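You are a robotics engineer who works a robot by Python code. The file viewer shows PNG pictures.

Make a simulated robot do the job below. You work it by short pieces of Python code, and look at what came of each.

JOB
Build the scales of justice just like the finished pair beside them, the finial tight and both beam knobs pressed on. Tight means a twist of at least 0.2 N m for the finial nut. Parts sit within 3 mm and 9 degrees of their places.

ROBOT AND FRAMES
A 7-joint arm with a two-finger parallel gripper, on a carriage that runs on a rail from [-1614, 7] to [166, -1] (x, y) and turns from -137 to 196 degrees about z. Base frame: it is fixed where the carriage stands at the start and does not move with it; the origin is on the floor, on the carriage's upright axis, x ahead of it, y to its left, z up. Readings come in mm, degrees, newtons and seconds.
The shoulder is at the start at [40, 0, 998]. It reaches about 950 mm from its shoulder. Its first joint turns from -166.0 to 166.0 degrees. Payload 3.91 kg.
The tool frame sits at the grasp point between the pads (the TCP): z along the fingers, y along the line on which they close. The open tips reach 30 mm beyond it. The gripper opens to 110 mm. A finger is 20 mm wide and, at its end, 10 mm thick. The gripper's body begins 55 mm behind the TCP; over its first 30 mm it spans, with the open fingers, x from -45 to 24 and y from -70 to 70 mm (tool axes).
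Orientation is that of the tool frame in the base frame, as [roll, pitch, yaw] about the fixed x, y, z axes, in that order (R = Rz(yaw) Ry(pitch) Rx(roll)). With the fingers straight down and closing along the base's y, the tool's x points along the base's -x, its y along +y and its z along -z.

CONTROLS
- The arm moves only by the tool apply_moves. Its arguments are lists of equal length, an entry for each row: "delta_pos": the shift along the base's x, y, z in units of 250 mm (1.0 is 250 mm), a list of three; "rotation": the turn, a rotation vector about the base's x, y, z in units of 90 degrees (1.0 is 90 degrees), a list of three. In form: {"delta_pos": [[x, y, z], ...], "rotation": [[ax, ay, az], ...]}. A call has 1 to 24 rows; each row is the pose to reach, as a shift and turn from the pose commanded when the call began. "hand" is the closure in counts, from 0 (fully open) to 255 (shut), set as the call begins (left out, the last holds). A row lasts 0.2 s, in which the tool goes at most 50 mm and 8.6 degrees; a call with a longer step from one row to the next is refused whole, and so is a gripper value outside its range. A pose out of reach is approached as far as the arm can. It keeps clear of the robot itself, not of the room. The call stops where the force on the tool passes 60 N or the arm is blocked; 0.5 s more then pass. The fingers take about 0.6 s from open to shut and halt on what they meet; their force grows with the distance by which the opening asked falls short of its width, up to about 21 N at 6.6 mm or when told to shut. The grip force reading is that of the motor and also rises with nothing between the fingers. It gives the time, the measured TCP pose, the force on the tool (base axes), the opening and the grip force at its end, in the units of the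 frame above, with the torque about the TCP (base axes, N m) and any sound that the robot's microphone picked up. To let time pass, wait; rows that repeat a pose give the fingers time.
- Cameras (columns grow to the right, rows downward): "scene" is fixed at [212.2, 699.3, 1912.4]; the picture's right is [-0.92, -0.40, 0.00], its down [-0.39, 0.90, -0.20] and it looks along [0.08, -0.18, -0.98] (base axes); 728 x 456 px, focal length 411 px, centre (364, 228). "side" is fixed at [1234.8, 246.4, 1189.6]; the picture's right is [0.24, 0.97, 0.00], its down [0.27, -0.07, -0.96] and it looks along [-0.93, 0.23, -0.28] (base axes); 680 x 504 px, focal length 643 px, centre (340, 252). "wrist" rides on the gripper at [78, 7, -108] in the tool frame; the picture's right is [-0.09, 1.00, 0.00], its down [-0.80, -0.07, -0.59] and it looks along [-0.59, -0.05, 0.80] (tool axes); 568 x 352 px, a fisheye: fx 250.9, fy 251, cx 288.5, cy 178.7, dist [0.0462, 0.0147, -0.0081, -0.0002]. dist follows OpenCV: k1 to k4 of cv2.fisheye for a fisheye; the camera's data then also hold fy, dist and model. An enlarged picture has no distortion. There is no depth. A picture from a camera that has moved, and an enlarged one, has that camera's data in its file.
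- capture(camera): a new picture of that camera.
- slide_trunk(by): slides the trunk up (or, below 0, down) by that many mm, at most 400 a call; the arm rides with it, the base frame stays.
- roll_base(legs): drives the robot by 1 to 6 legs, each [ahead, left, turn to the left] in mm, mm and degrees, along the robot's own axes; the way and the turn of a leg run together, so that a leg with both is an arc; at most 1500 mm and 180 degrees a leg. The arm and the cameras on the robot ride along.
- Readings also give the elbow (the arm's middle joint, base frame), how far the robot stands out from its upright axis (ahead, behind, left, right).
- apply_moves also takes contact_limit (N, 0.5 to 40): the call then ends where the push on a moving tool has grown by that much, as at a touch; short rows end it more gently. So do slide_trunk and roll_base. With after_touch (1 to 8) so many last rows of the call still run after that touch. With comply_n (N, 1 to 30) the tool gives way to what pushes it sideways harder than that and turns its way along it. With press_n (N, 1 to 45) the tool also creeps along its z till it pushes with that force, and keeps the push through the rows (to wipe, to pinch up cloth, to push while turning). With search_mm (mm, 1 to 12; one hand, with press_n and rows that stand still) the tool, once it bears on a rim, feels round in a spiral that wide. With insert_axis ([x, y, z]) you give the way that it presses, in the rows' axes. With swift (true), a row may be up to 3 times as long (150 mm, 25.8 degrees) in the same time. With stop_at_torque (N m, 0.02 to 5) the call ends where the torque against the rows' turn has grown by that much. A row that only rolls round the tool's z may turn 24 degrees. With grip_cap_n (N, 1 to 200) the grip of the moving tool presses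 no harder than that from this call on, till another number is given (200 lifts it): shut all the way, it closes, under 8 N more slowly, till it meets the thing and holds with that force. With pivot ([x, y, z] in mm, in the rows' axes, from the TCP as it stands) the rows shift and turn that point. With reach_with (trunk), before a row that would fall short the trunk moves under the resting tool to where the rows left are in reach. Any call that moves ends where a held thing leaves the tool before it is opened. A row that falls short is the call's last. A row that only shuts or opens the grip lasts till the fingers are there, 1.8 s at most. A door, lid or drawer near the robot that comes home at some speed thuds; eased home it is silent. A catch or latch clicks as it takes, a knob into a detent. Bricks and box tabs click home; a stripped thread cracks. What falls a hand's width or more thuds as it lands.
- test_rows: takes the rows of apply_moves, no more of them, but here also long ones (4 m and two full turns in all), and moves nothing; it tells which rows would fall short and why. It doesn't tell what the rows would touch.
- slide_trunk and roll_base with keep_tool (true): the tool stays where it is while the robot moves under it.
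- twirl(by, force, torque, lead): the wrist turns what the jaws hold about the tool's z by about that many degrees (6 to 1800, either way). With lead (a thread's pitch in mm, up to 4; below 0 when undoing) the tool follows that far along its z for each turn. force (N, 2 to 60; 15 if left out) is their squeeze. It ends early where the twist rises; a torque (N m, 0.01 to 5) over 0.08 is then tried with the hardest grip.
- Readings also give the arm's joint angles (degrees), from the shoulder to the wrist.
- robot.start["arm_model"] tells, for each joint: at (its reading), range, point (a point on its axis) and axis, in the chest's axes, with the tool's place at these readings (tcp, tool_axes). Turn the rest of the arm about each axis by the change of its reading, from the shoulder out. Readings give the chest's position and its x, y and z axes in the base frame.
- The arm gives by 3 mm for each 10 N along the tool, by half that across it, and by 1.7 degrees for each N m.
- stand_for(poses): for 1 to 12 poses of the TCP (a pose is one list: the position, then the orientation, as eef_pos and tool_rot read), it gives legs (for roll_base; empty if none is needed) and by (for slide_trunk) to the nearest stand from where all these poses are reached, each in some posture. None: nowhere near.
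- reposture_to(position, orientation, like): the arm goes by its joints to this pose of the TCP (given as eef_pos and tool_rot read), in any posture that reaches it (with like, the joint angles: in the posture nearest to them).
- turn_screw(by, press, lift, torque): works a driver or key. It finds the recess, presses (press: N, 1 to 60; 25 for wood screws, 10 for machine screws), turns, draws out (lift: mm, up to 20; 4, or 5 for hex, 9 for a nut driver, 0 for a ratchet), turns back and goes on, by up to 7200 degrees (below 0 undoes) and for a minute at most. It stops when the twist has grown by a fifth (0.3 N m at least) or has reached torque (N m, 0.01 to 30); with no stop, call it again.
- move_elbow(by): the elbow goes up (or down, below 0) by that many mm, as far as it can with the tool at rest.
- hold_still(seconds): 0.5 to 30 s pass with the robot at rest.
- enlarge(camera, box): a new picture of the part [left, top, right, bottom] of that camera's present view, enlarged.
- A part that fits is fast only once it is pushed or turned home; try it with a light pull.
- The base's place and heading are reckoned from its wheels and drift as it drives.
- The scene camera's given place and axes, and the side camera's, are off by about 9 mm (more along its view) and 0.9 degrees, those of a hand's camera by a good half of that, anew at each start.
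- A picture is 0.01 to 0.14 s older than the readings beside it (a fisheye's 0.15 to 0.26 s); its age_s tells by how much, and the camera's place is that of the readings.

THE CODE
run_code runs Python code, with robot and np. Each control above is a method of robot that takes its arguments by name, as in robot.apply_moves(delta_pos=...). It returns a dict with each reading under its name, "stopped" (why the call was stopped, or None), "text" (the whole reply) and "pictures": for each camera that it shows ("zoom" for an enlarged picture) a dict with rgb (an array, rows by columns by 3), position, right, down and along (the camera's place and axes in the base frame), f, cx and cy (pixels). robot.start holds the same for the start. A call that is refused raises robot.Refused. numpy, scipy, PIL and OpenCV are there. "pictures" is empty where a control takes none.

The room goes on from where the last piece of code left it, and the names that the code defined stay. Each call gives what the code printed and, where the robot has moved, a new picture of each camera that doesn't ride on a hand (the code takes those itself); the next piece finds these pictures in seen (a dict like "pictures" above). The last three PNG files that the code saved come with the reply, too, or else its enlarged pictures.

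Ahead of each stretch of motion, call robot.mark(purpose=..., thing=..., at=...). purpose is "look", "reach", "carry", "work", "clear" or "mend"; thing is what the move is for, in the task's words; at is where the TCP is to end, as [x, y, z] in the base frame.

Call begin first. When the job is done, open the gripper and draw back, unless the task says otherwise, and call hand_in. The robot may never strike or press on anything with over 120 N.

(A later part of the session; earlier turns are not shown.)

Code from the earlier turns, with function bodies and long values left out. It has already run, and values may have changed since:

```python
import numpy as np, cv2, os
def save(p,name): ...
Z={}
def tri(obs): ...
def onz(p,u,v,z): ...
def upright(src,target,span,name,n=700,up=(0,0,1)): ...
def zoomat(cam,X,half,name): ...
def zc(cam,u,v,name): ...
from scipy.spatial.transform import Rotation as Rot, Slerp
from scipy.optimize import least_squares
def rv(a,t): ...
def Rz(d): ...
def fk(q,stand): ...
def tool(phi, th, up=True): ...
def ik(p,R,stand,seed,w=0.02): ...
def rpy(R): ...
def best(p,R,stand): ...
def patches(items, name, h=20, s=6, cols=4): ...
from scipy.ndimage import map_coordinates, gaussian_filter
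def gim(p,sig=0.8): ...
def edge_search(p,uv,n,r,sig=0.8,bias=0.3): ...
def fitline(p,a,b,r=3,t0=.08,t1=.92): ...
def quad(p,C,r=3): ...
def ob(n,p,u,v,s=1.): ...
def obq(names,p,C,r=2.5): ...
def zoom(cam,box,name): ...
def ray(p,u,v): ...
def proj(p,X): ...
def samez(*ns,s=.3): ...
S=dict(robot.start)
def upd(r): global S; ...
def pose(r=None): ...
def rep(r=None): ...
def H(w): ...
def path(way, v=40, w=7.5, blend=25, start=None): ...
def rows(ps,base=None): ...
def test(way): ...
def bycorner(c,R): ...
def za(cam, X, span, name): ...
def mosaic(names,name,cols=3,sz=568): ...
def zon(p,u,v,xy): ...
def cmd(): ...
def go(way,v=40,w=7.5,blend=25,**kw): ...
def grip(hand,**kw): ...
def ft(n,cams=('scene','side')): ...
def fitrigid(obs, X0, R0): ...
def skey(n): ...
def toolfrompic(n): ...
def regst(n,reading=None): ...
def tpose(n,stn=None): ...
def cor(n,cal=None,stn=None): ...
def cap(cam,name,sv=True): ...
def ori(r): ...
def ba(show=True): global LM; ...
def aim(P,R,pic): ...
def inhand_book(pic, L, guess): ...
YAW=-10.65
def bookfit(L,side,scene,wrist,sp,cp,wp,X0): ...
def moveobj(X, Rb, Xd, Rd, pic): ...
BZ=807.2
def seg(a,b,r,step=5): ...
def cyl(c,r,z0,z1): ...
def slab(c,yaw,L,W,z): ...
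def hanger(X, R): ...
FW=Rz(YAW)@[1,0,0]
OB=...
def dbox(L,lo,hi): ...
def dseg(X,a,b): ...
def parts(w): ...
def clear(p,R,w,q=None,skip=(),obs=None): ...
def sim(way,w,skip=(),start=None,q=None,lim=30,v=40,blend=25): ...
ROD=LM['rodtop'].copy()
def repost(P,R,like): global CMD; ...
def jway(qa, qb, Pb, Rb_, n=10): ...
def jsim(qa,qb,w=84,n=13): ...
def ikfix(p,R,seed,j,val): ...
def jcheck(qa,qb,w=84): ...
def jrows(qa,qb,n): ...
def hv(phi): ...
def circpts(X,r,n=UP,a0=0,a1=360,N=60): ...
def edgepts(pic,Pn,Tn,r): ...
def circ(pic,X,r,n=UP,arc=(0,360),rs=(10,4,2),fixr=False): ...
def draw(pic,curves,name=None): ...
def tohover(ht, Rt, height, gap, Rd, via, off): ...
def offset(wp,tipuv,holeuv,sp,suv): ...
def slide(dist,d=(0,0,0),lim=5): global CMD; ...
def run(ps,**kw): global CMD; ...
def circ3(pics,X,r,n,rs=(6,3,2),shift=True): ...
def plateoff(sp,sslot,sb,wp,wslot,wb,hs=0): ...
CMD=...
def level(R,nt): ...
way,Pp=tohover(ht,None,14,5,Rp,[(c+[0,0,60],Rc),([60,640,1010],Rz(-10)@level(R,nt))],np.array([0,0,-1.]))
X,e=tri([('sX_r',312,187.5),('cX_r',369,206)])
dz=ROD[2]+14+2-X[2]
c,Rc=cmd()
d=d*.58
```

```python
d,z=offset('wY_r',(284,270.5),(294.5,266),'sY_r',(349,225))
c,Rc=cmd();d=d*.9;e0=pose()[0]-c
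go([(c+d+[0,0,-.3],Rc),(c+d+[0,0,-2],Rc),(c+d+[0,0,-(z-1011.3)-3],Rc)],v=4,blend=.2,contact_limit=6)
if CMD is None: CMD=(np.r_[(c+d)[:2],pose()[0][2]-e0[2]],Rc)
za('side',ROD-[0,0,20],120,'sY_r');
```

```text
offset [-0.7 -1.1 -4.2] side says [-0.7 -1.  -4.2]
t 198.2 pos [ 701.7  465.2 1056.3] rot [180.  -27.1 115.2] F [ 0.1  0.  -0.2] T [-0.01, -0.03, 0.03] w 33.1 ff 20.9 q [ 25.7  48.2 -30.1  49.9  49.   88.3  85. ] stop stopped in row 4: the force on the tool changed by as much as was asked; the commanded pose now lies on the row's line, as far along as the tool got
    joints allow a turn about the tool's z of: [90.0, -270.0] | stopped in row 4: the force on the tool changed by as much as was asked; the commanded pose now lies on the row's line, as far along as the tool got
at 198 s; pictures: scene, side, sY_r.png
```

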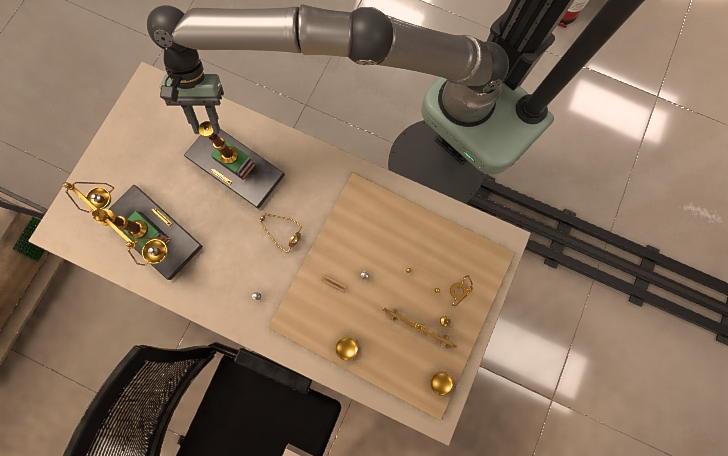

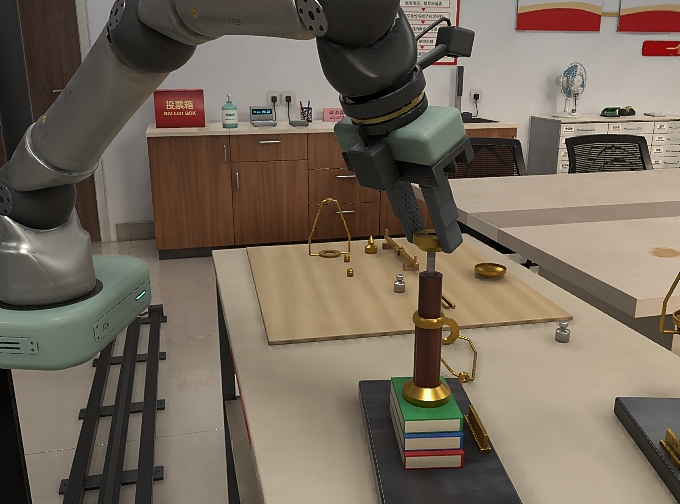

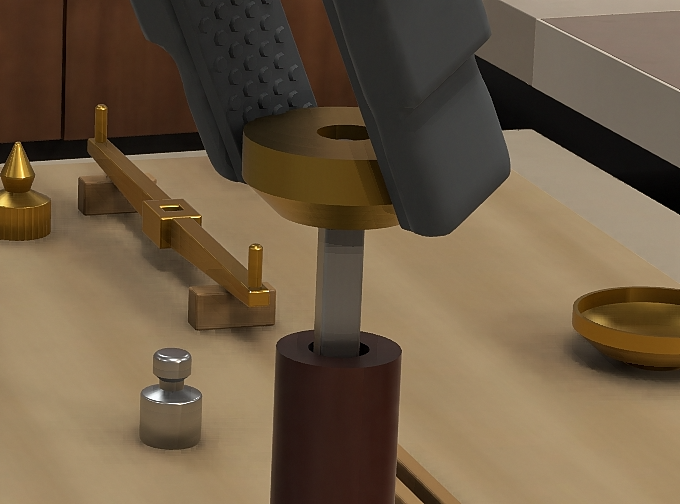

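```python
cap('wrist','wY',False);za('wrist',ROD,50,'wY_r')
c,Rc=cmd()
run([(c,Rc)]*3,press_n=6,search_mm=1.5,insert_axis=[0,0,-1])
za('side',ROD-[0,0,20],120,'sY_r');
```

```text
t 217.3 pos [ 701.2  466.2 1030. ] rot [180.  -27.1 115.6] F [-0.1 -3.7  5.5] T [-0.12, 0.02, -0.06] w 33.1 ff 20.8 q [ 25.8  48.  -27.7  53.9  47.5  84.5  83.1] stop None
    mean force: [0.21, -1.32, 4.36] | joints allow a turn about the tool's z of: [90.0, -270.0] | the tool went since the first touch: [-0.4, 0.0, 0.0]
at 217 s; pictures: scene, side, wY_r.png, sY_r.png
```

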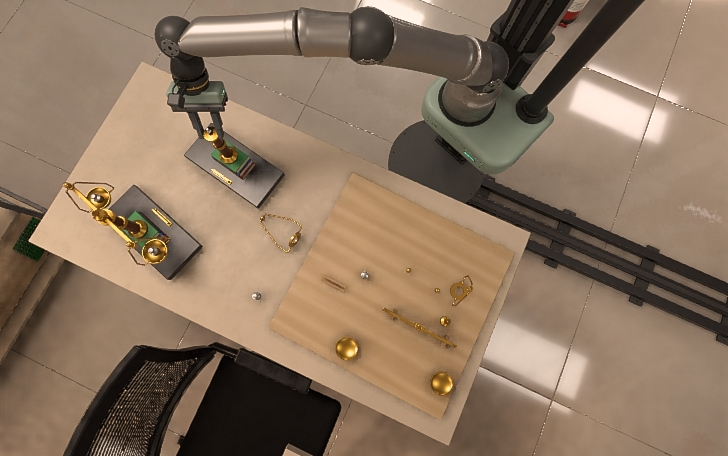

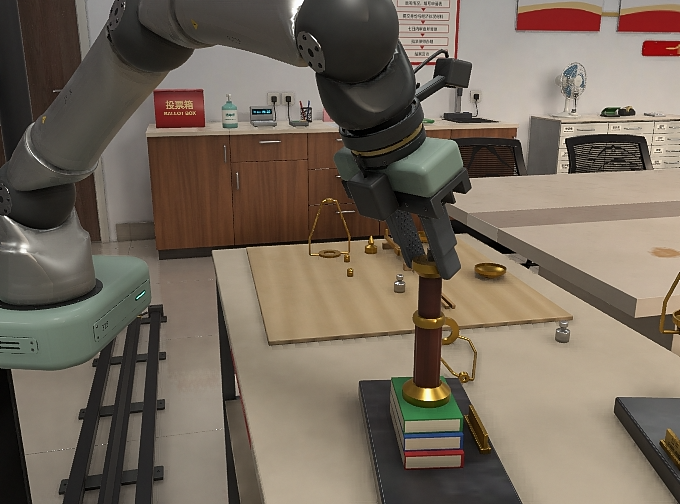

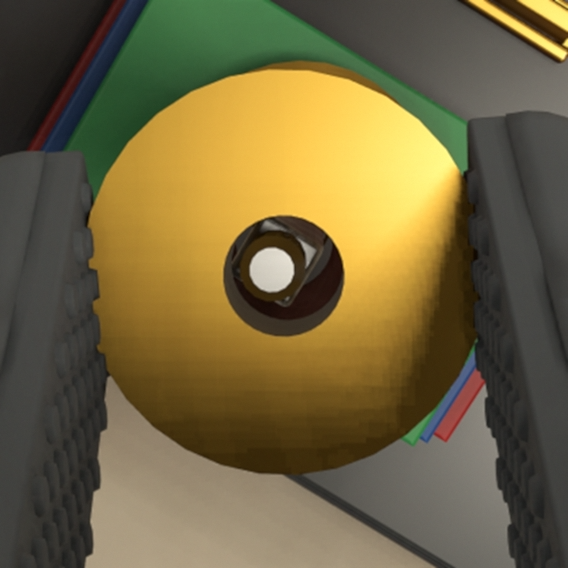

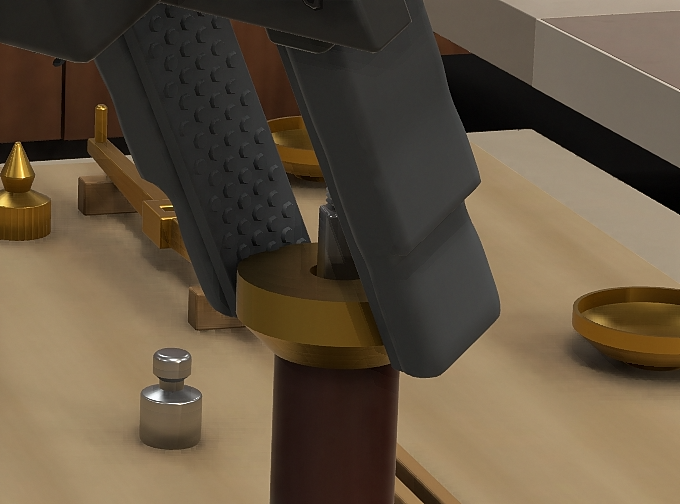

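```python
OB['cap']=cyl(ROD,18,1002,1011)
CMD=pose();c,Rc=cmd();print(LM['beam'],LM['pinA'],LM['pinB'])
e=LM['pinB']-LM['pinA'];yb=np.degrees(np.arctan2(e[1],e[0]));print(yb,np.linalg.norm(e))
Rg=tool(yb,0);Pg=np.r_[LM['beam'][:2],819.5+30]
way=[(c+[0,0,50],Rc),(c+[-70,15,62],tool(122,20)),([300,620,1010],tool(160,5)),(Pg+[20,-2,85],Rg),(Pg+[0,0,40],Rg)]
q=sim(way+[(Pg,Rg)],46,skip=('beam',))
robot.mark(purpose='clear',thing='capital of the column',at=way[1][0].tolist())
grip(H(46))
robot.mark(purpose='reach',thing='beam',at=Pg.tolist())
go(way,v=42)
cap('wrist','wZ');za('wrist',LM['beam'],70,'wZ_b');za('side',ROD-[0,0,15],100,'sZ_r');print(proj('sZ_r',ROD))
```

```text
[ 54.5 676.3 829.3] [154.9 671.2 843.9] [-45.7 681.3 843.9]
177.1150591696642 200.90943250659546
23 rows; ik err 0.0 margin 26 jump 6 q [-40.7  52.8 -17.4  68.9  15.9  60.5  94.8] {'rod': (13.9, 'tip+', 1), 'short': (18.6, 'tip+', 0), 'cap': (4.9, 'tip+', 0)}
t 218.3 pos [ 700.2  467.1 1030.5] rot [179.9 -27.1 115.5] F [0.2 0.7 0.4] T [-0.01, -0.01, 0.01] w 45.9 ff 0.1 q [ 25.7  48.  -27.6  53.9  47.5  84.6  83.1] stop None
    mean force: [0.46, -0.47, -0.14] | joints allow a turn about the tool's z of: [90.0, -270.0]
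   err [-1.   0.9  0.5] [ 0.  -0.1 -0.1]
t 223.0 pos [ 51.6 680.6 887.2] rot [179.9   0.1 177. ] F [ 0.1 -0.1 -0.7] T [-0.02, -0.01, -0.01] w 45.9 ff 0.0 q [-40.7  51.  -17.7  65.9  15.   65.2  95.8] stop None
    joints allow a turn about the tool's z of: [90.0, -300.0]
   err [-2.9  4.3 -2.3] [ 0.1 -0.1 -0.1]
[[344.1 152.4]]
at 223 s; pictures: scene, side, wZ.png, wZ_b.png, sZ_r.png
```

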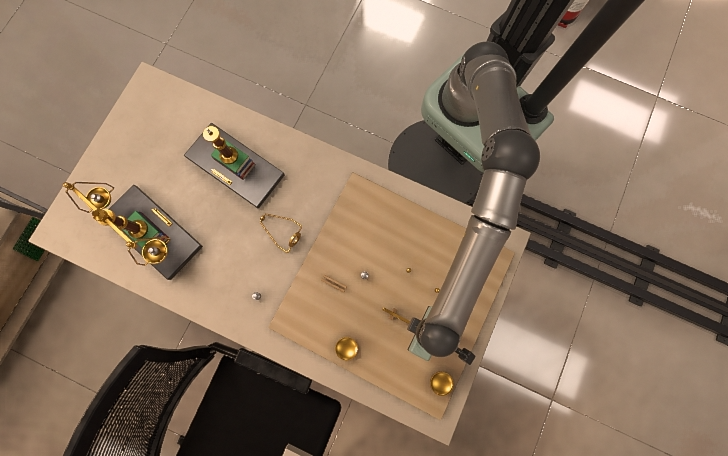

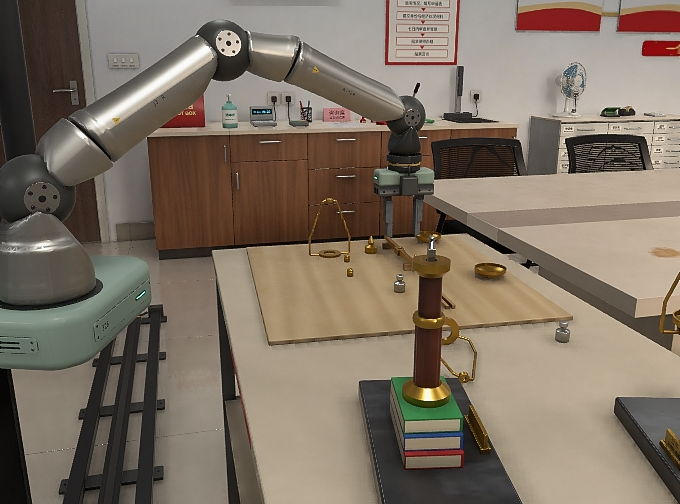

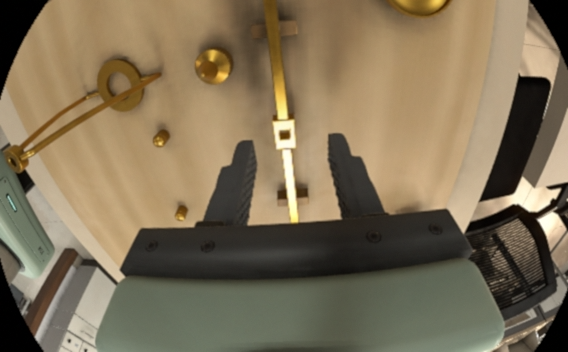

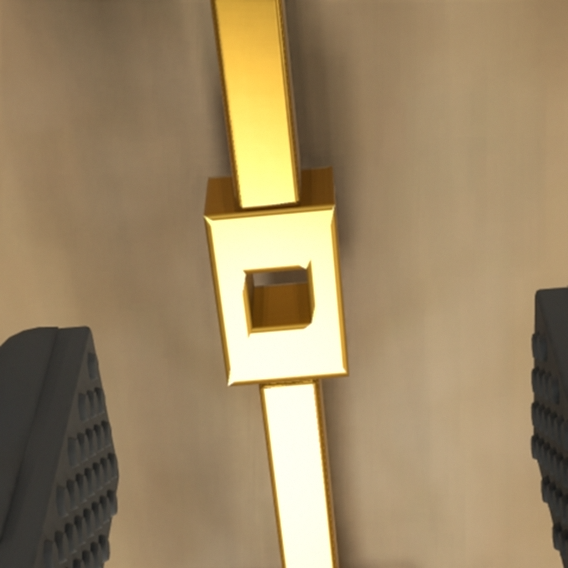

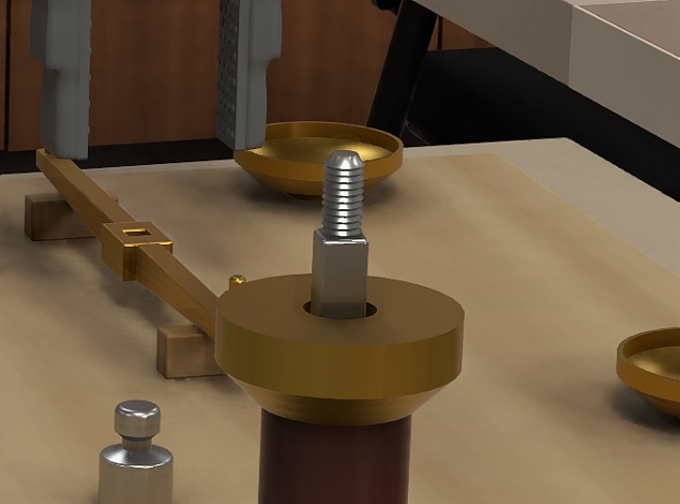

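```python
za('wrist',[-2,633,822],60,'wZ_f');za('wrist',LM['k1'],40,'wZ_k1');za('wrist',LM['k2'],40,'wZ_k2');za('wrist',LM['eye1'],50,'wZ_e');mosaic(['wZ_f','wZ_k1','wZ_k2','wZ_e'],'mo1',2)
zb=829.3;Qb=[onz('wZ_b',*uv,zb) for uv in[(204,216),(336,205),(348,375),(228,386)]];X=onz('wZ_b',279,298,zb);print(np.array(Qb),X,np.mean(Qb,0))
e=onz('wZ_b',249,0,zb-1)-onz('wZ_b',310,565,zb-1);print(np.degrees(np.arctan2(e[1],e[0])))
Pg=np.r_[X[:2],819.5+30];a,B=aim(Pg,Rg,'wZ');print(a-cmd()[0])
go([(a+[0,0,20],B),(a,B)],v=18,blend=8,hand=H(32))
cap('wrist','wa2',False);za('wrist',X,70,'wa2_b');t,R=tpose('wa2');print(R.T@(X-t))
```

```text
[[ 42.5 668.1 829.3]
 [ 43.4 684.3 829.3]
 [ 67.3 682.8 829.3]
 [ 66.6 666.9 829.3]] [ 54.8 675.5 829.3] [ 54.9 675.5 829.3]
176.98134549014586
[  2.6  -4.8 -38.2]
t 224.1 pos [ 56.2 673.9 848. ] rot [179.9   0.1 177. ] F [-0.2 -0.3 -0.7] T [-0.01, 0.02, 0.02] w 32.2 ff 0.1 q [-40.6  52.5 -17.2  69.5  15.5  60.1  94.9] stop None
    joints allow a turn about the tool's z of: [90.0, -300.0]
   err [-0.9  2.4 -3.3] [ 0.2 -0.2 -0.2]
[ 1.8  1.3 18.8]
at 224 s; pictures: scene, side, wZ_e.png, mo1.png, wa2_b.png
```

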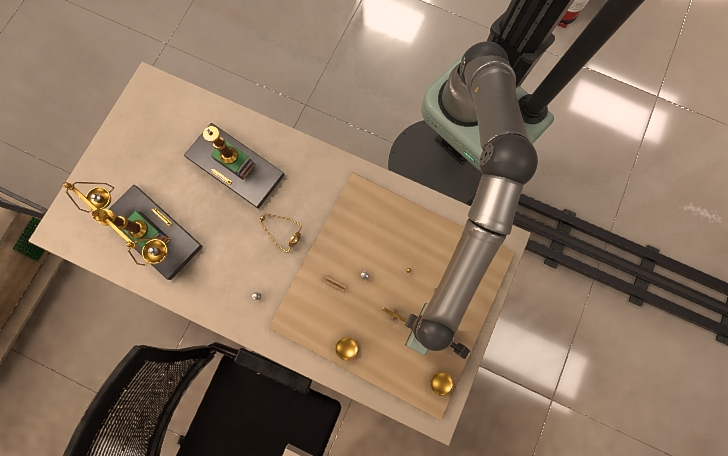

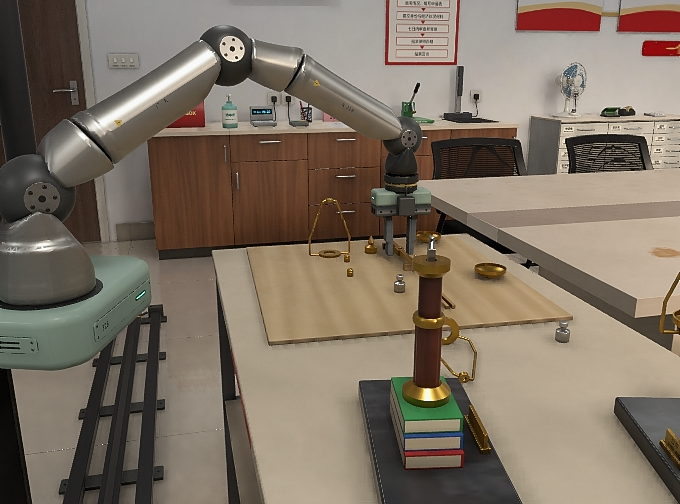

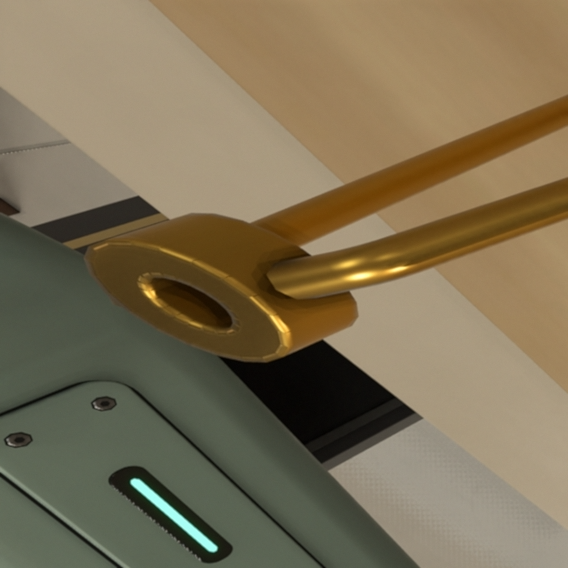

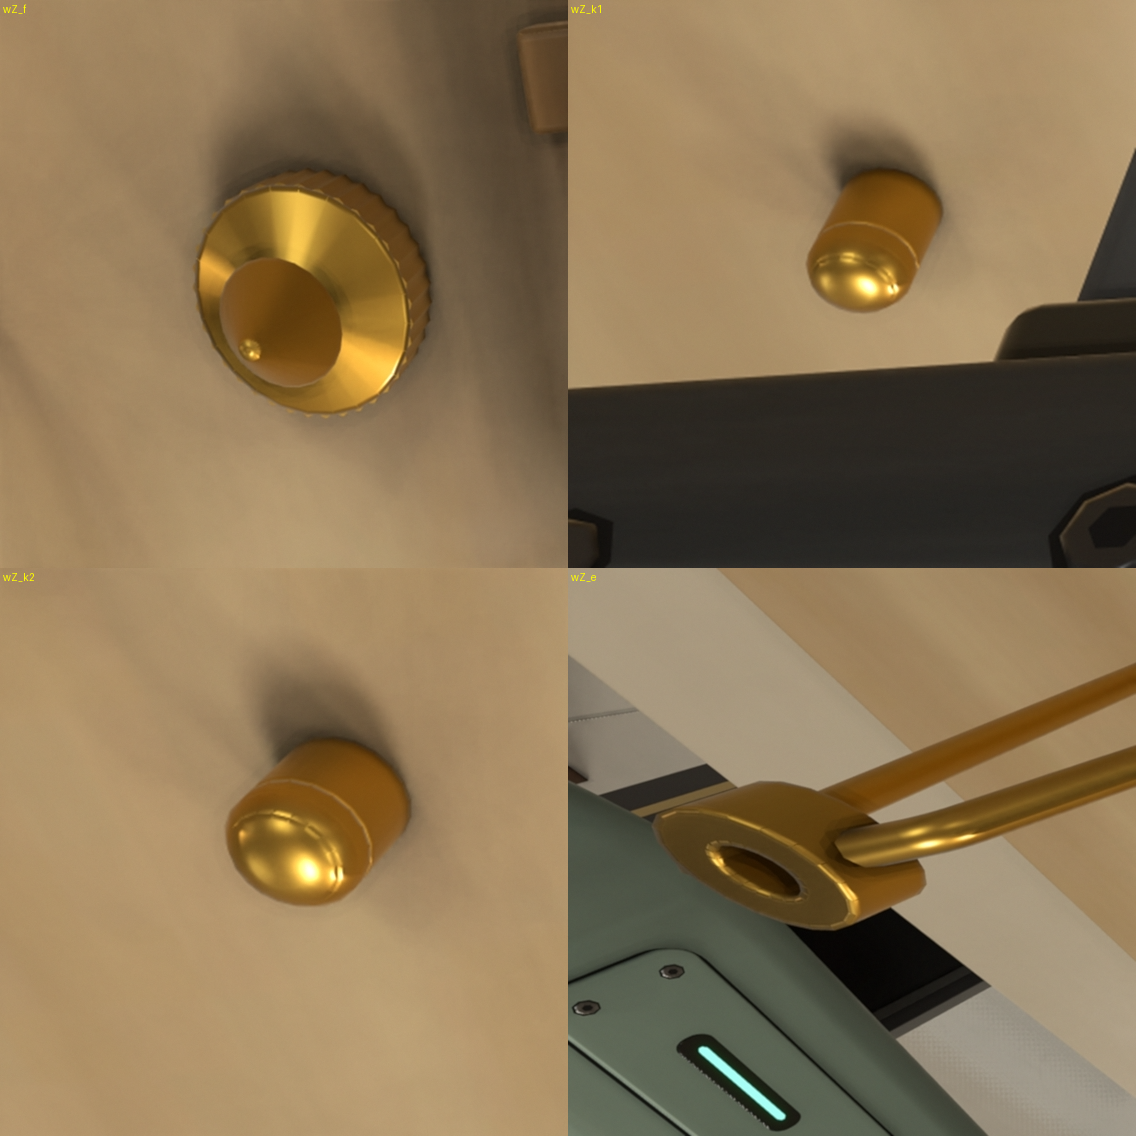

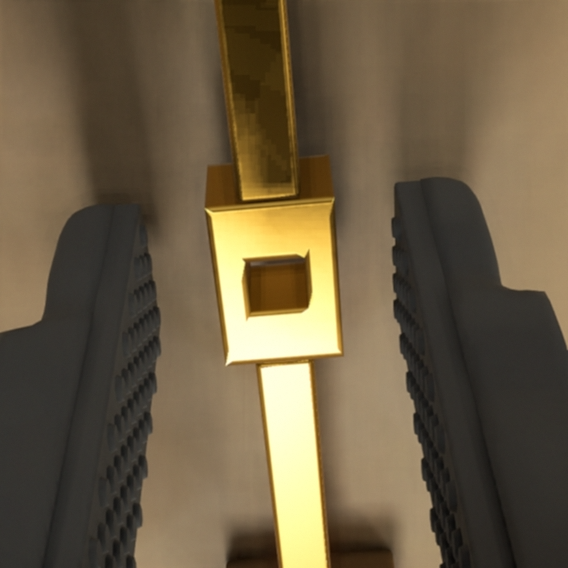

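```python
grip(255)
cap('wrist','wa3',False);za('wrist',X,70,'wa3_b');t,R=tpose('wa3')
X=X+R@[0,-1.3,0];loc=np.array([[12,-8,0],[12,8,0],[-12,8,0],[-12,-8,0.]]);ht=R.T@(onz('wa3_b',*quad('wa3_b',proj('wa3_b',X+loc@R.T),r=12).mean(0),zb)-t);print(ht)
ht=np.array([1.6,0,18.8])
c,Rc=cmd();Rp=tool(180+YAW,0)@R.T@Rc;OB.pop('beam')
way,Pp=tohover(ht,None,12,5,Rp,[(c+[0,0,60],Rc)],np.array([0,1,-2.5]))
q=sim(way+[(Pp-[0,0,30],Rp)],16,blend=14)
robot.mark(purpose='carry',thing='beam',at=(Pp-[0,0,30]).tolist())
go(way,v=42,blend=14)
cap('wrist','wa4',False);za('wrist',ROD+[0,0,10],60,'wa4_r');za('side',ROD+[0,0,10],100,'sa4_r');za('scene',ROD+[0,0,15],260,'ca4_r')
```

```text
t 224.7 pos [ 56.2 674.  848.1] rot [179.9   0.1 177. ] F [-0.8 -0.7  0.3] T [0.01, -0.02, 0.01] w 15.8 ff 21.1 q [-40.6  52.5 -17.2  69.5  15.5  60.1  94.9] stop None
    mean force: [0.09, 0.09, -0.03] | joints allow a turn about the tool's z of: [90.0, -300.0]
   err [-0.9  2.5 -3.2] [ 0.2 -0.2 -0.2]
[ 2.7  0.  19. ]
22 rows; ik err 0.1 margin 14 jump 16 q [ 21.4  52.6 -25.7  38.6  20.1  91.9  43.2] {'rod': (2.0, 'tip+', 21), 'short': (16.9, 'tip+', 21), 'cap': (2.8, 'tip+', 21)}
t 229.5 pos [ 699.6  475.9 1070.4] rot [-179.8   -0.2  169.5] F [ 0.6 -0.6 -2.3] T [0.01, -0.01, 0.04] w 15.8 ff 21.0 q [ 23.7  55.8 -25.3  27.3  21.   99.4  45.2] stop None
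    joints allow a turn about the tool's z of: [130.0, -220.0]
   err [-0.1  3.6 -3.5] [ 0.   0.1 -0.1]
at 230 s; pictures: scene, side, wa4_r.png, sa4_r.png, ca4_r.png
```

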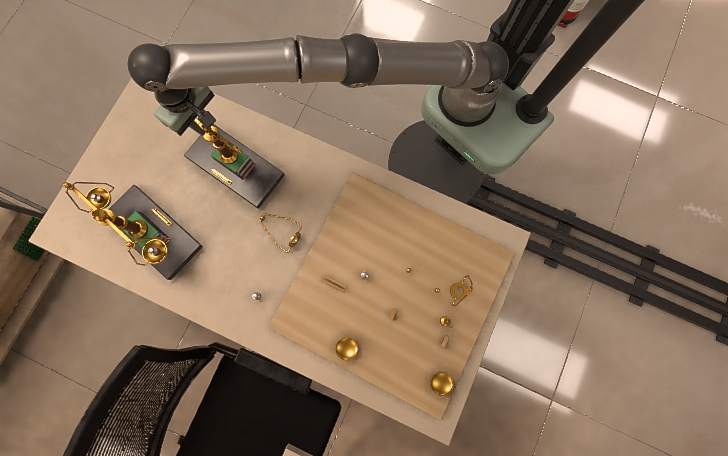

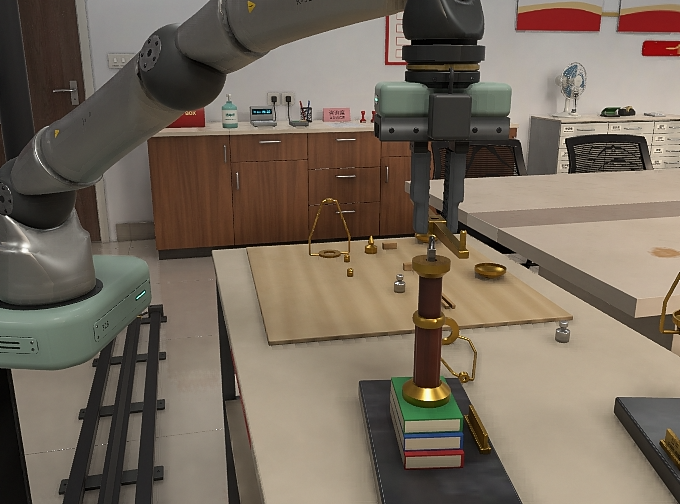

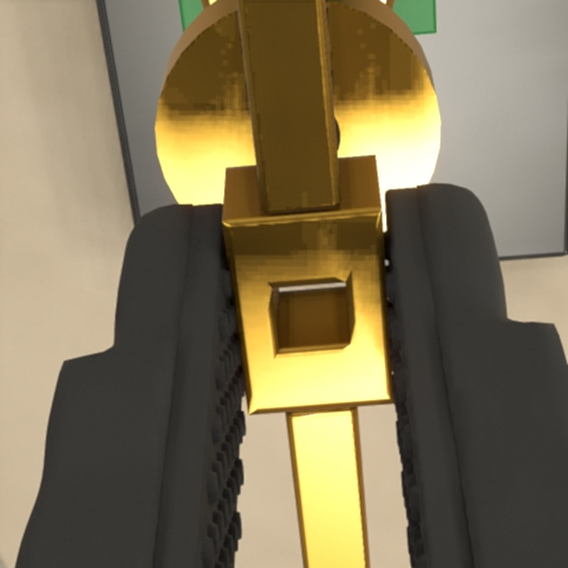

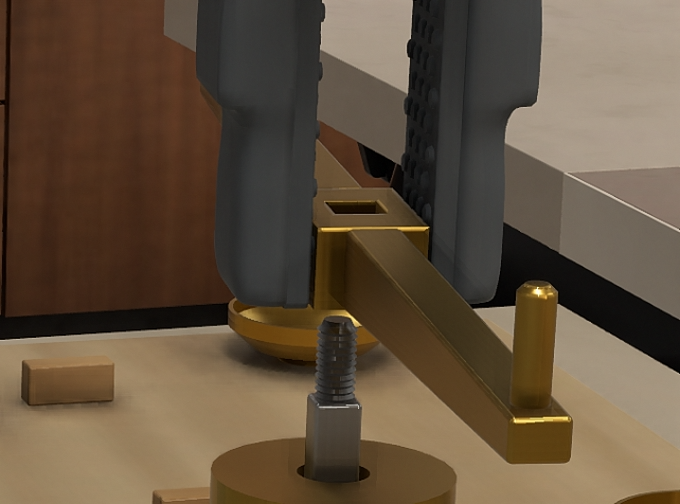

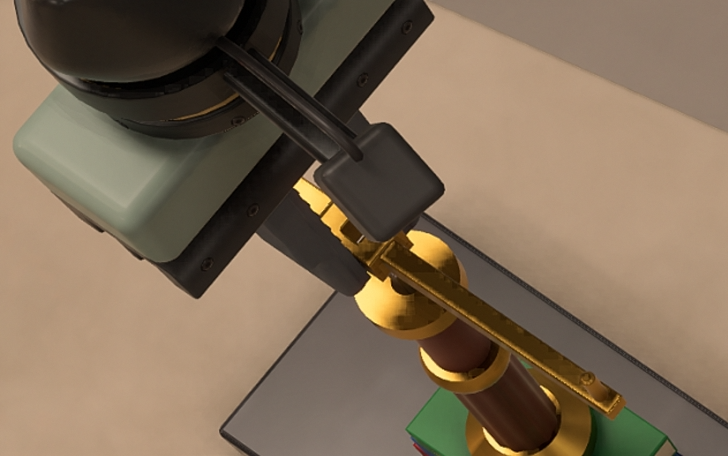

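```python
obs=[((0,0,0),'sa4_r',357.5,207.5),((100.4,0,14.6),'sa4_r',537,285),((-100.4,0,14.6),'ca4_r',588,377.5)]
def f(x):
    Rr=Rot.from_rotvec(np.radians([0,x[3],0])).as_matrix();Rr=Rz(YAW+x[4])@Rr
    return np.concatenate([proj(p,x[:3]+Rr@np.array(L,float))[0]-[u,v] for L,p,u,v in obs]+[x[3:]/.3])
s=least_squares(f,np.r_[ROD+[0,0,16],0,0]);print(s.x[:3]-ROD,s.x[3:].round(2),s.fun)
C=circ('wa4_r',np.r_[ROD[:2],1011.3],18,arc=(50,130),rs=(12,5,2),fixr=True);C2=circ('wa4_r',np.r_[ROD[:2],1011.3],18,arc=(215,300),rs=(12,5,2),fixr=True);print(C[0]-ROD,C2[0]-ROD,C[2],C2[2])
print(onz('wa4_r',313,316,s.x[2])-ROD);draw('wa4_r',[circpts(C[0],18)[0]])
```

```text
[ 1.2  1.7 16.8] [0.1 0.2] [-1.3  0.   0.5 -0.1 -1.1  1.1  0.5  0.6]
[  1.3   0.4 -24.3] [ -1.6   1.9 -24.3] 0.6953839157118927 0.1889225821599271
[-0.1  3.2 16.8]
at 230 s; pictures: wa4_r.png
```

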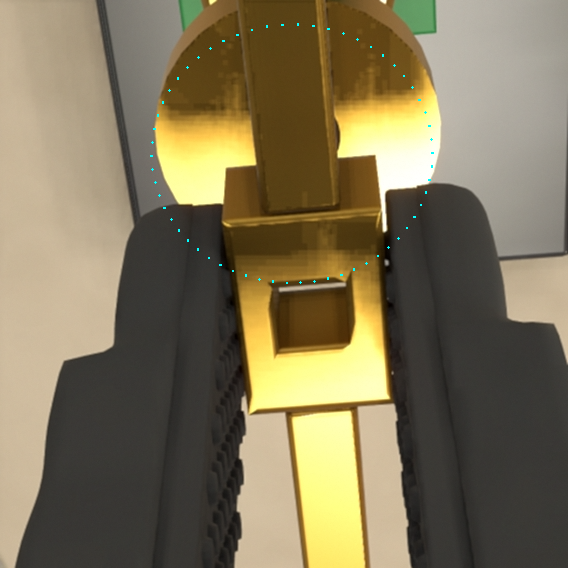

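```python
c,Rc=cmd();d=np.array([-1.2,-1.6,0])*.8;dz=ROD[2]+12+2-s.x[2]
go([(c+d+[0,0,dz+1],Rc),(c+d+[0,0,dz-11.5],Rc)],v=5,blend=.5,contact_limit=6)
cap('wrist','wa5',False);za('wrist',ROD,40,'wa5_r');za('side',ROD,100,'sa5_r');za('scene',ROD+[0,0,15],260,'ca5_r')
```

```text
t 230.9 pos [ 699.2  473.8 1056.3] rot [-179.8   -0.2  169.5] F [-0.8  0.3 -0.8] T [-0.02, 0.0, -0.06] w 15.8 ff 21.1 q [ 22.1  53.5 -25.5  34.4  20.4  94.9  44. ] stop None
    joints allow a turn about the tool's z of: [130.0, -230.0]
   err [ 0.4  2.8 -3.3] [ 0.   0.1 -0.1]
at 231 s; pictures: scene, side, wa5_r.png, sa5_r.png, ca5_r.png
```

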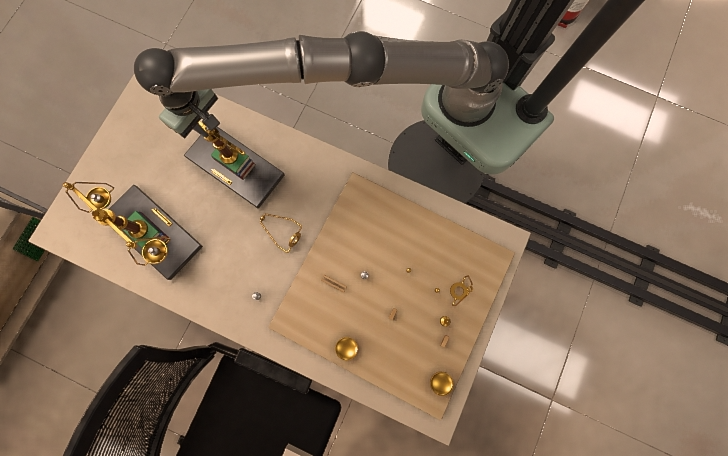

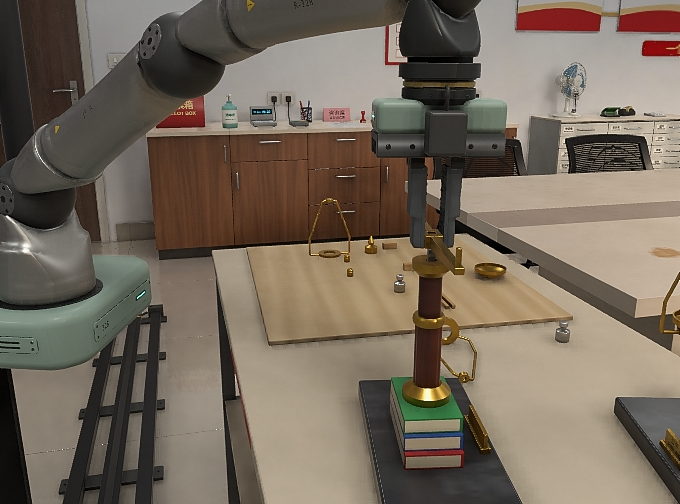

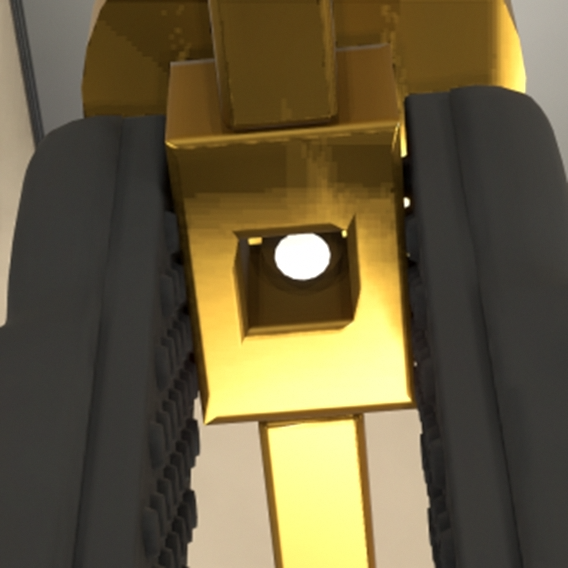

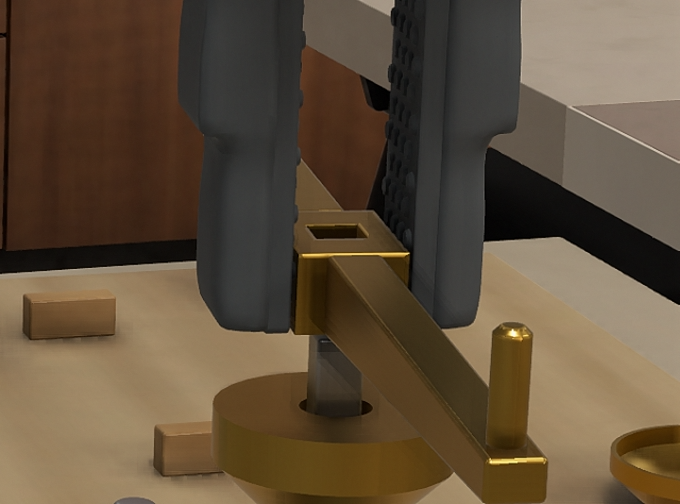

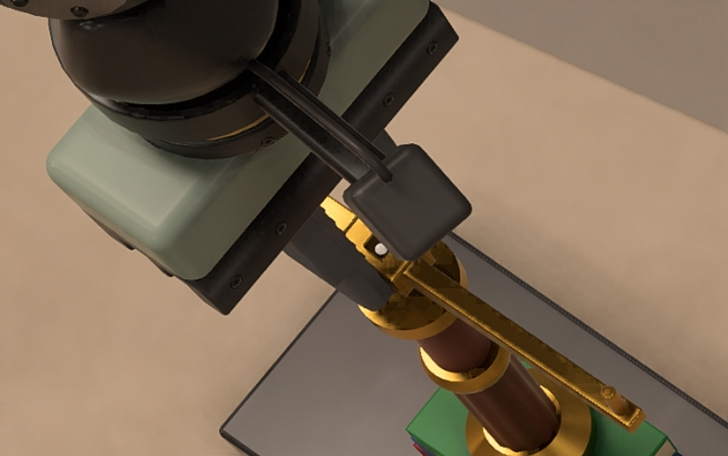

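```python
d,z=offset('wa5_r',(302,256),(297.5,279),'sa5_r',(338,231.5))
c,Rc=cmd();d=d*.7;e0=pose()[0]-c
go([(c+d+[0,0,-.8],Rc),(c+d+[0,0,-(z-1023.3)-4],Rc)],v=4,blend=.2,contact_limit=7)
if CMD is None: CMD=(np.r_[(c+d)[:2],pose()[0][2]-e0[2]],Rc)
za('side',ROD-[0,0,10],100,'sY_r');cap('wrist','wa5',False);za('wrist',ROD,40,'wa5_r')
```

```text
offset [ 0.1  0.3 -3.1] side says [ 0.1  0.4 -3.1]
t 232.2 pos [ 698.   473.5 1053.8] rot [-179.8   -0.2  169.5] F [-0.6  0.1  0.4] T [0.01, -0.06, 0.0] w 15.8 ff 20.9 q [ 21.9  53.2 -25.5  35.5  20.2  94.2  43.9] stop stopped in row 4: the force on the tool changed by as much as was asked; the commanded pose now lies on the row's line, as far along as the tool got
    joints allow a turn about the tool's z of: [130.0, -230.0] | stopped in row 4: the force on the tool changed by as much as was asked; the commanded pose now lies on the row's line, as far along as the tool got
at 232 s; pictures: scene, side, sY_r.png, wa5_r.png
```

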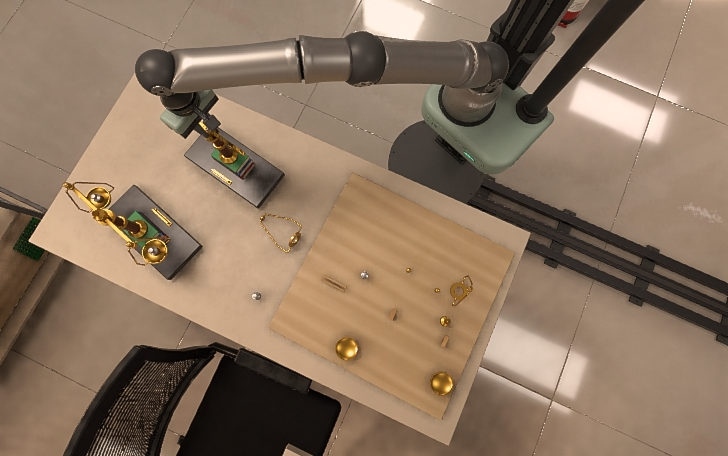

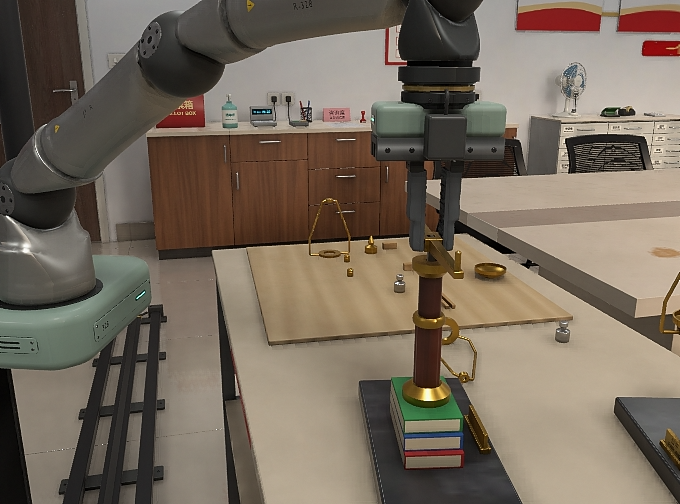

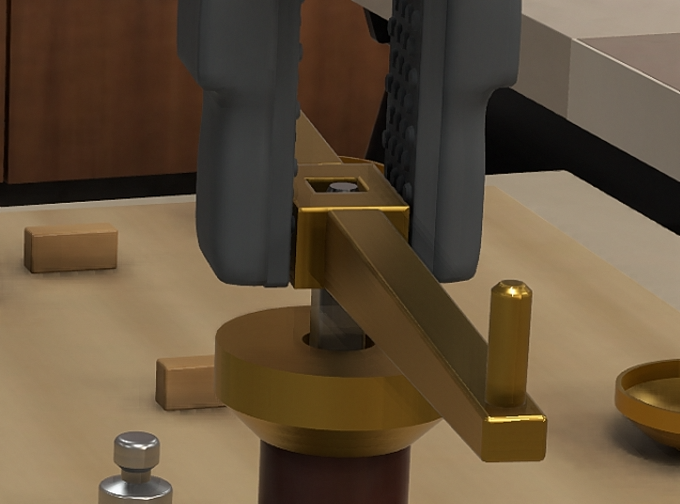

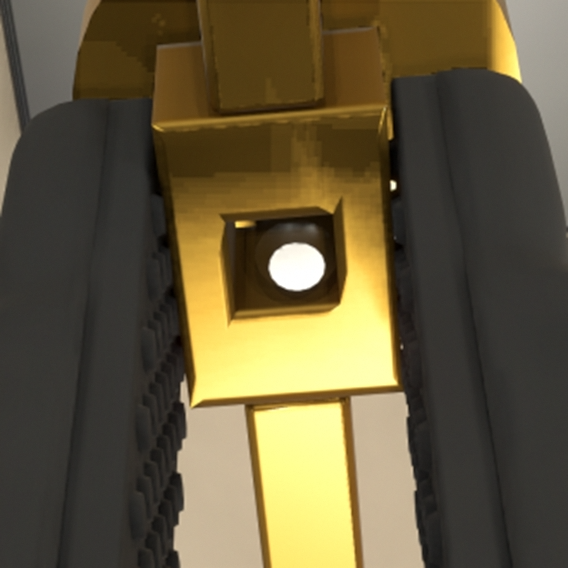

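```python
d,z=offset('wa5_r',(297,267),(284,263),'sY_r',(337,185.5))
c,Rc=cmd();d=d*.8
run([(c+d+[0,0,.3],Rc),(c+d+[0,0,.1],Rc),(c+d+[0,0,-1],Rc),(c+d+[0,0,-2.2],Rc)])
if S['contact_force'][2]<2.5:
    c,Rc=cmd();e0=pose()[0]-c
    go([(c+[0,0,-13],Rc)],v=4,contact_limit=7)
    if CMD is None: CMD=(np.r_[c[:2],pose()[0][2]-e0[2]],Rc)
za('side',ROD-[0,0,10],100,'sY_r');cap('wrist','wa5',False);za('wrist',ROD,40,'wa5_r')
```

```text
offset [0.5 0.8 0.1] side says [0.5 0.7 0.1]
t 233.2 pos [ 698.   473.5 1053.8] rot [-179.9   -0.1  169.5] F [ 0.7 -1.6  3.7] T [-0.04, -0.04, 0.0] w 15.8 ff 21.3 q [ 21.9  53.2 -25.5  35.6  20.2  94.   43.9] stop None
    joints allow a turn about the tool's z of: [130.0, -230.0]
   err [-1.2  1.6 -1.1] [ 0.1 -0.  -0.1]
at 233 s; pictures: scene, side, sY_r.png, wa5_r.png
```

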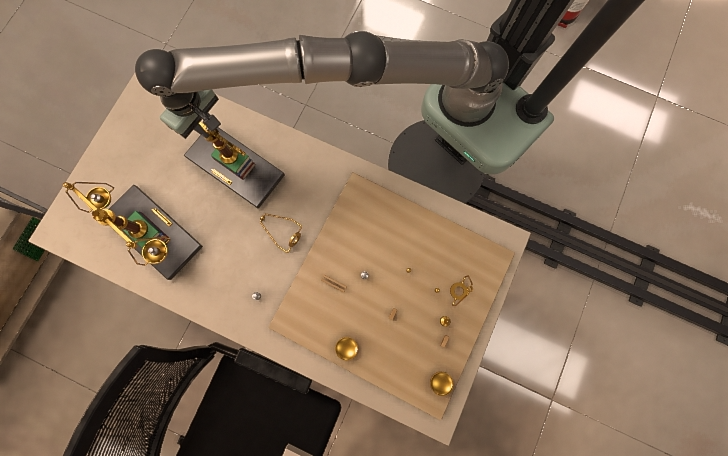

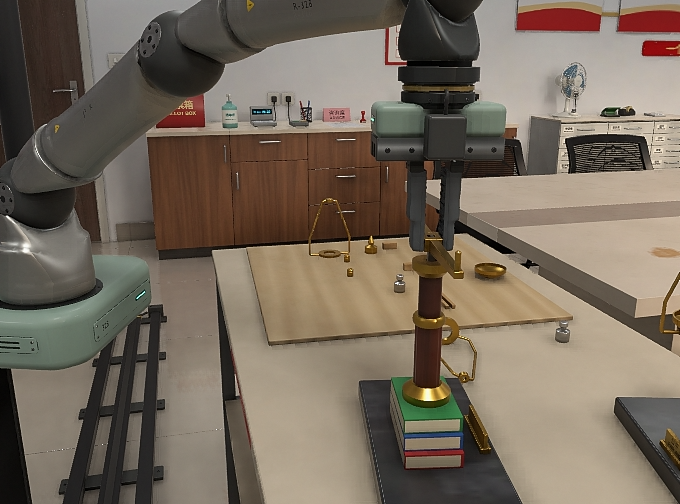

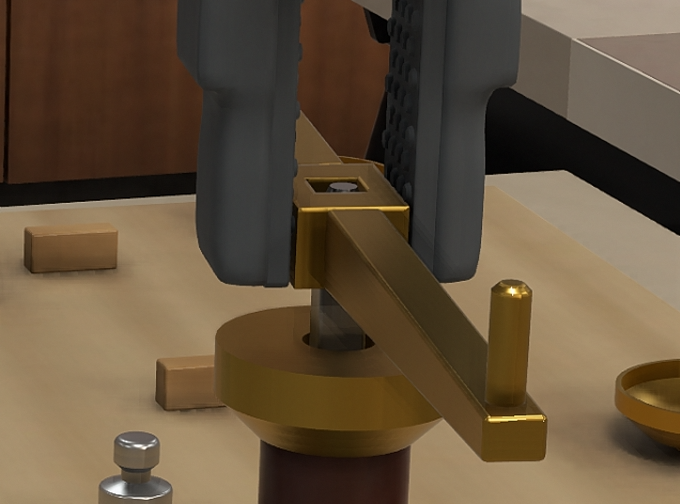

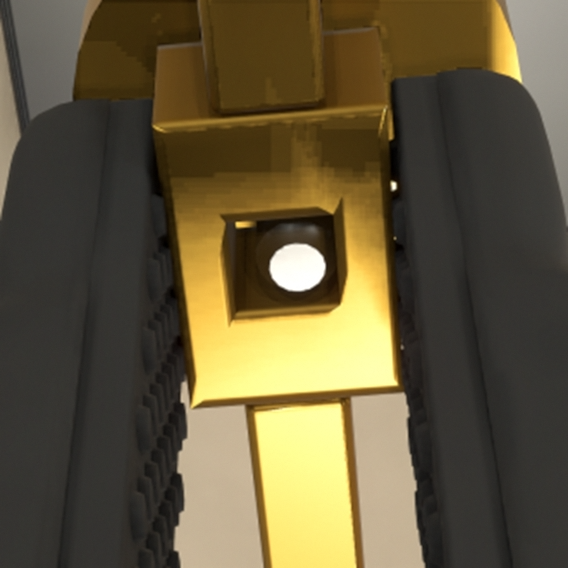

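```python
c,Rc=cmd()
run([(c,Rc)]*3,press_n=6,search_mm=2)
za('side',ROD-[0,0,10],100,'sY_r');cap('wrist','wa5',False);za('wrist',ROD,40,'wa5_r')
```

```text
t 236.7 pos [ 699.2  473.8 1041.9] rot [-180.    -0.6  169.6] F [ 1.  -0.6  0.2] T [-0.02, -0.03, 0.02] w 15.8 ff 20.9 q [ 21.8  53.2 -25.2  37.3  20.4  92.5  43.6] stop stopped in row 3: it sank and bears again, or is held from two sides; the commanded pose is now the measured one
    mean force: [-0.34, -0.4, 2.59] | joints allow a turn about the tool's z of: [130.0, -230.0] | the tool went since the first touch: [0.9, 0.9, -11.4] | stopped in row 3: it sank and bears again, or is held from two sides; the commanded pose is now the measured one
at 237 s; pictures: scene, side, sY_r.png, wa5_r.png
```

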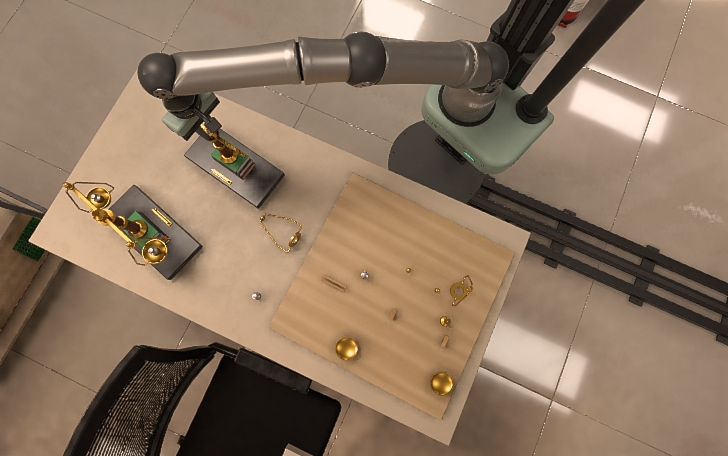

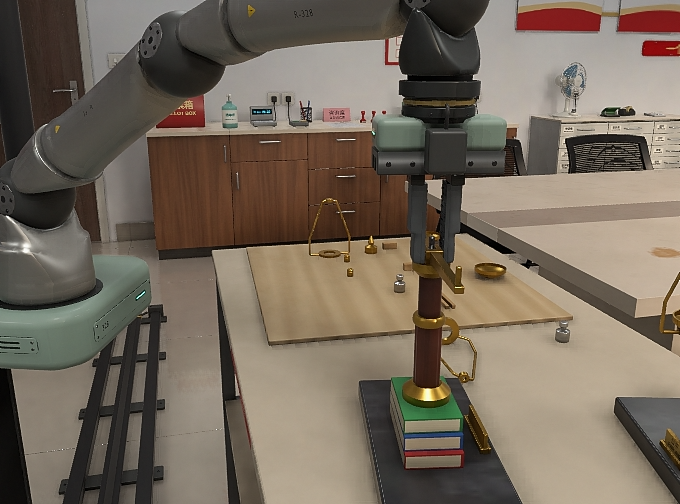

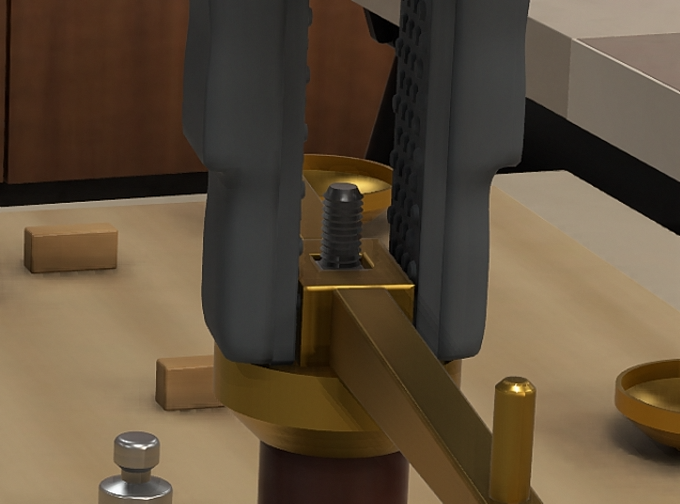

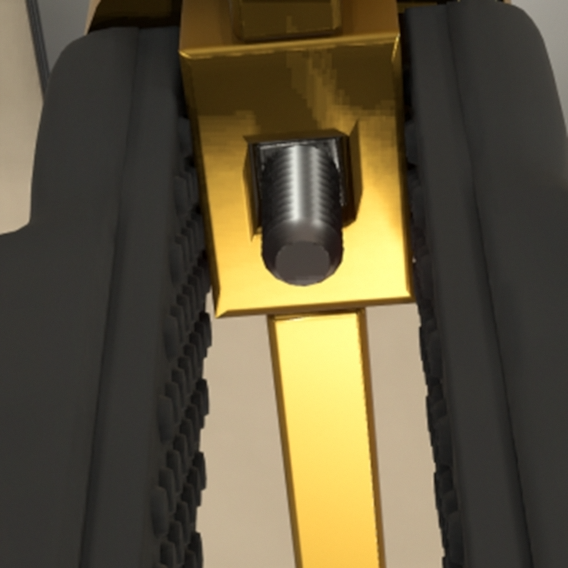

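```python
zs_=np.arange(1024.5,1034,.05);Pn=np.c_[np.full(len(zs_),ROD[0]+2.6),np.full(len(zs_),ROD[1]-1.1),zs_];uv=proj('sZ_r',Pn)
g=map_coordinates(Z['sZ_r']['rgb'].astype(float).mean(2),[uv[:,1],uv[:,0]],order=1);g-=gaussian_filter(g,25)
ps_=np.arange(.7,2.2,.01);print('pitch',ps_[np.argmax([abs((g*np.exp(2j*np.pi*zs_/p)).sum()) for p in ps_])])
print(LM['fintip'],zon('s5',311,272,LM['fintip']+[12,0,0]),zon('s5',311,243,LM['fintip']+[12,0,0]))
PN=np.r_[(ROD-100.4*FW)[:2],1038.3];PF=np.r_[(ROD+100.4*FW)[:2],1038.3]
OB['beam']=np.vstack([seg(PN-[0,0,19]-5*FW,PF-[0,0,19]+5*FW,5),seg(PN-[0,0,15],PN,2.3),seg(PF-[0,0,15],PF,2.3)])
OB['sup']=np.vstack([cyl([-12,679],14,BZ,817),cyl([120,673],14,BZ,817)])
CMD=pose();c,Rc=cmd()
Rg=tool(300,0);Pg=np.r_[LM['fintip'][:2],BZ+3+30]
way=[(c+[0,0,38],Rc),(c+[-90,40,42],tool(185,0)),([250,630,1030],tool(255,0)),(Pg+[25,5,100],tool(297,0)),(Pg+[0,0,48],Rg)]
q=sim(way+[(Pg,Rg)],42,skip=('fin',));test(way+[(Pg,Rg)])
```

```text
pitch 1.0000000000000002
[ -2.6 633.  843.1] [  8.3 629.5 807.3] [  8.2 629.4 819.8]
24 rows; ik err 0.0 margin 18 jump 8 q [-33.8  48.2   5.4  77.6  -4.9  54.4  -9.8] {'rod': (15.6, 'tip-', 0), 'h1': (21.3, 'cam', 23), 'short': (29.2, 'tip-', 0), 'cap': (13.8, 'tip-', 0), 'beam': (9.5, 'tip-', 4), 'sup': (21.4, 'tip-', 23)}
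every row is in reach
at 237 s; pictures: scene, side
```

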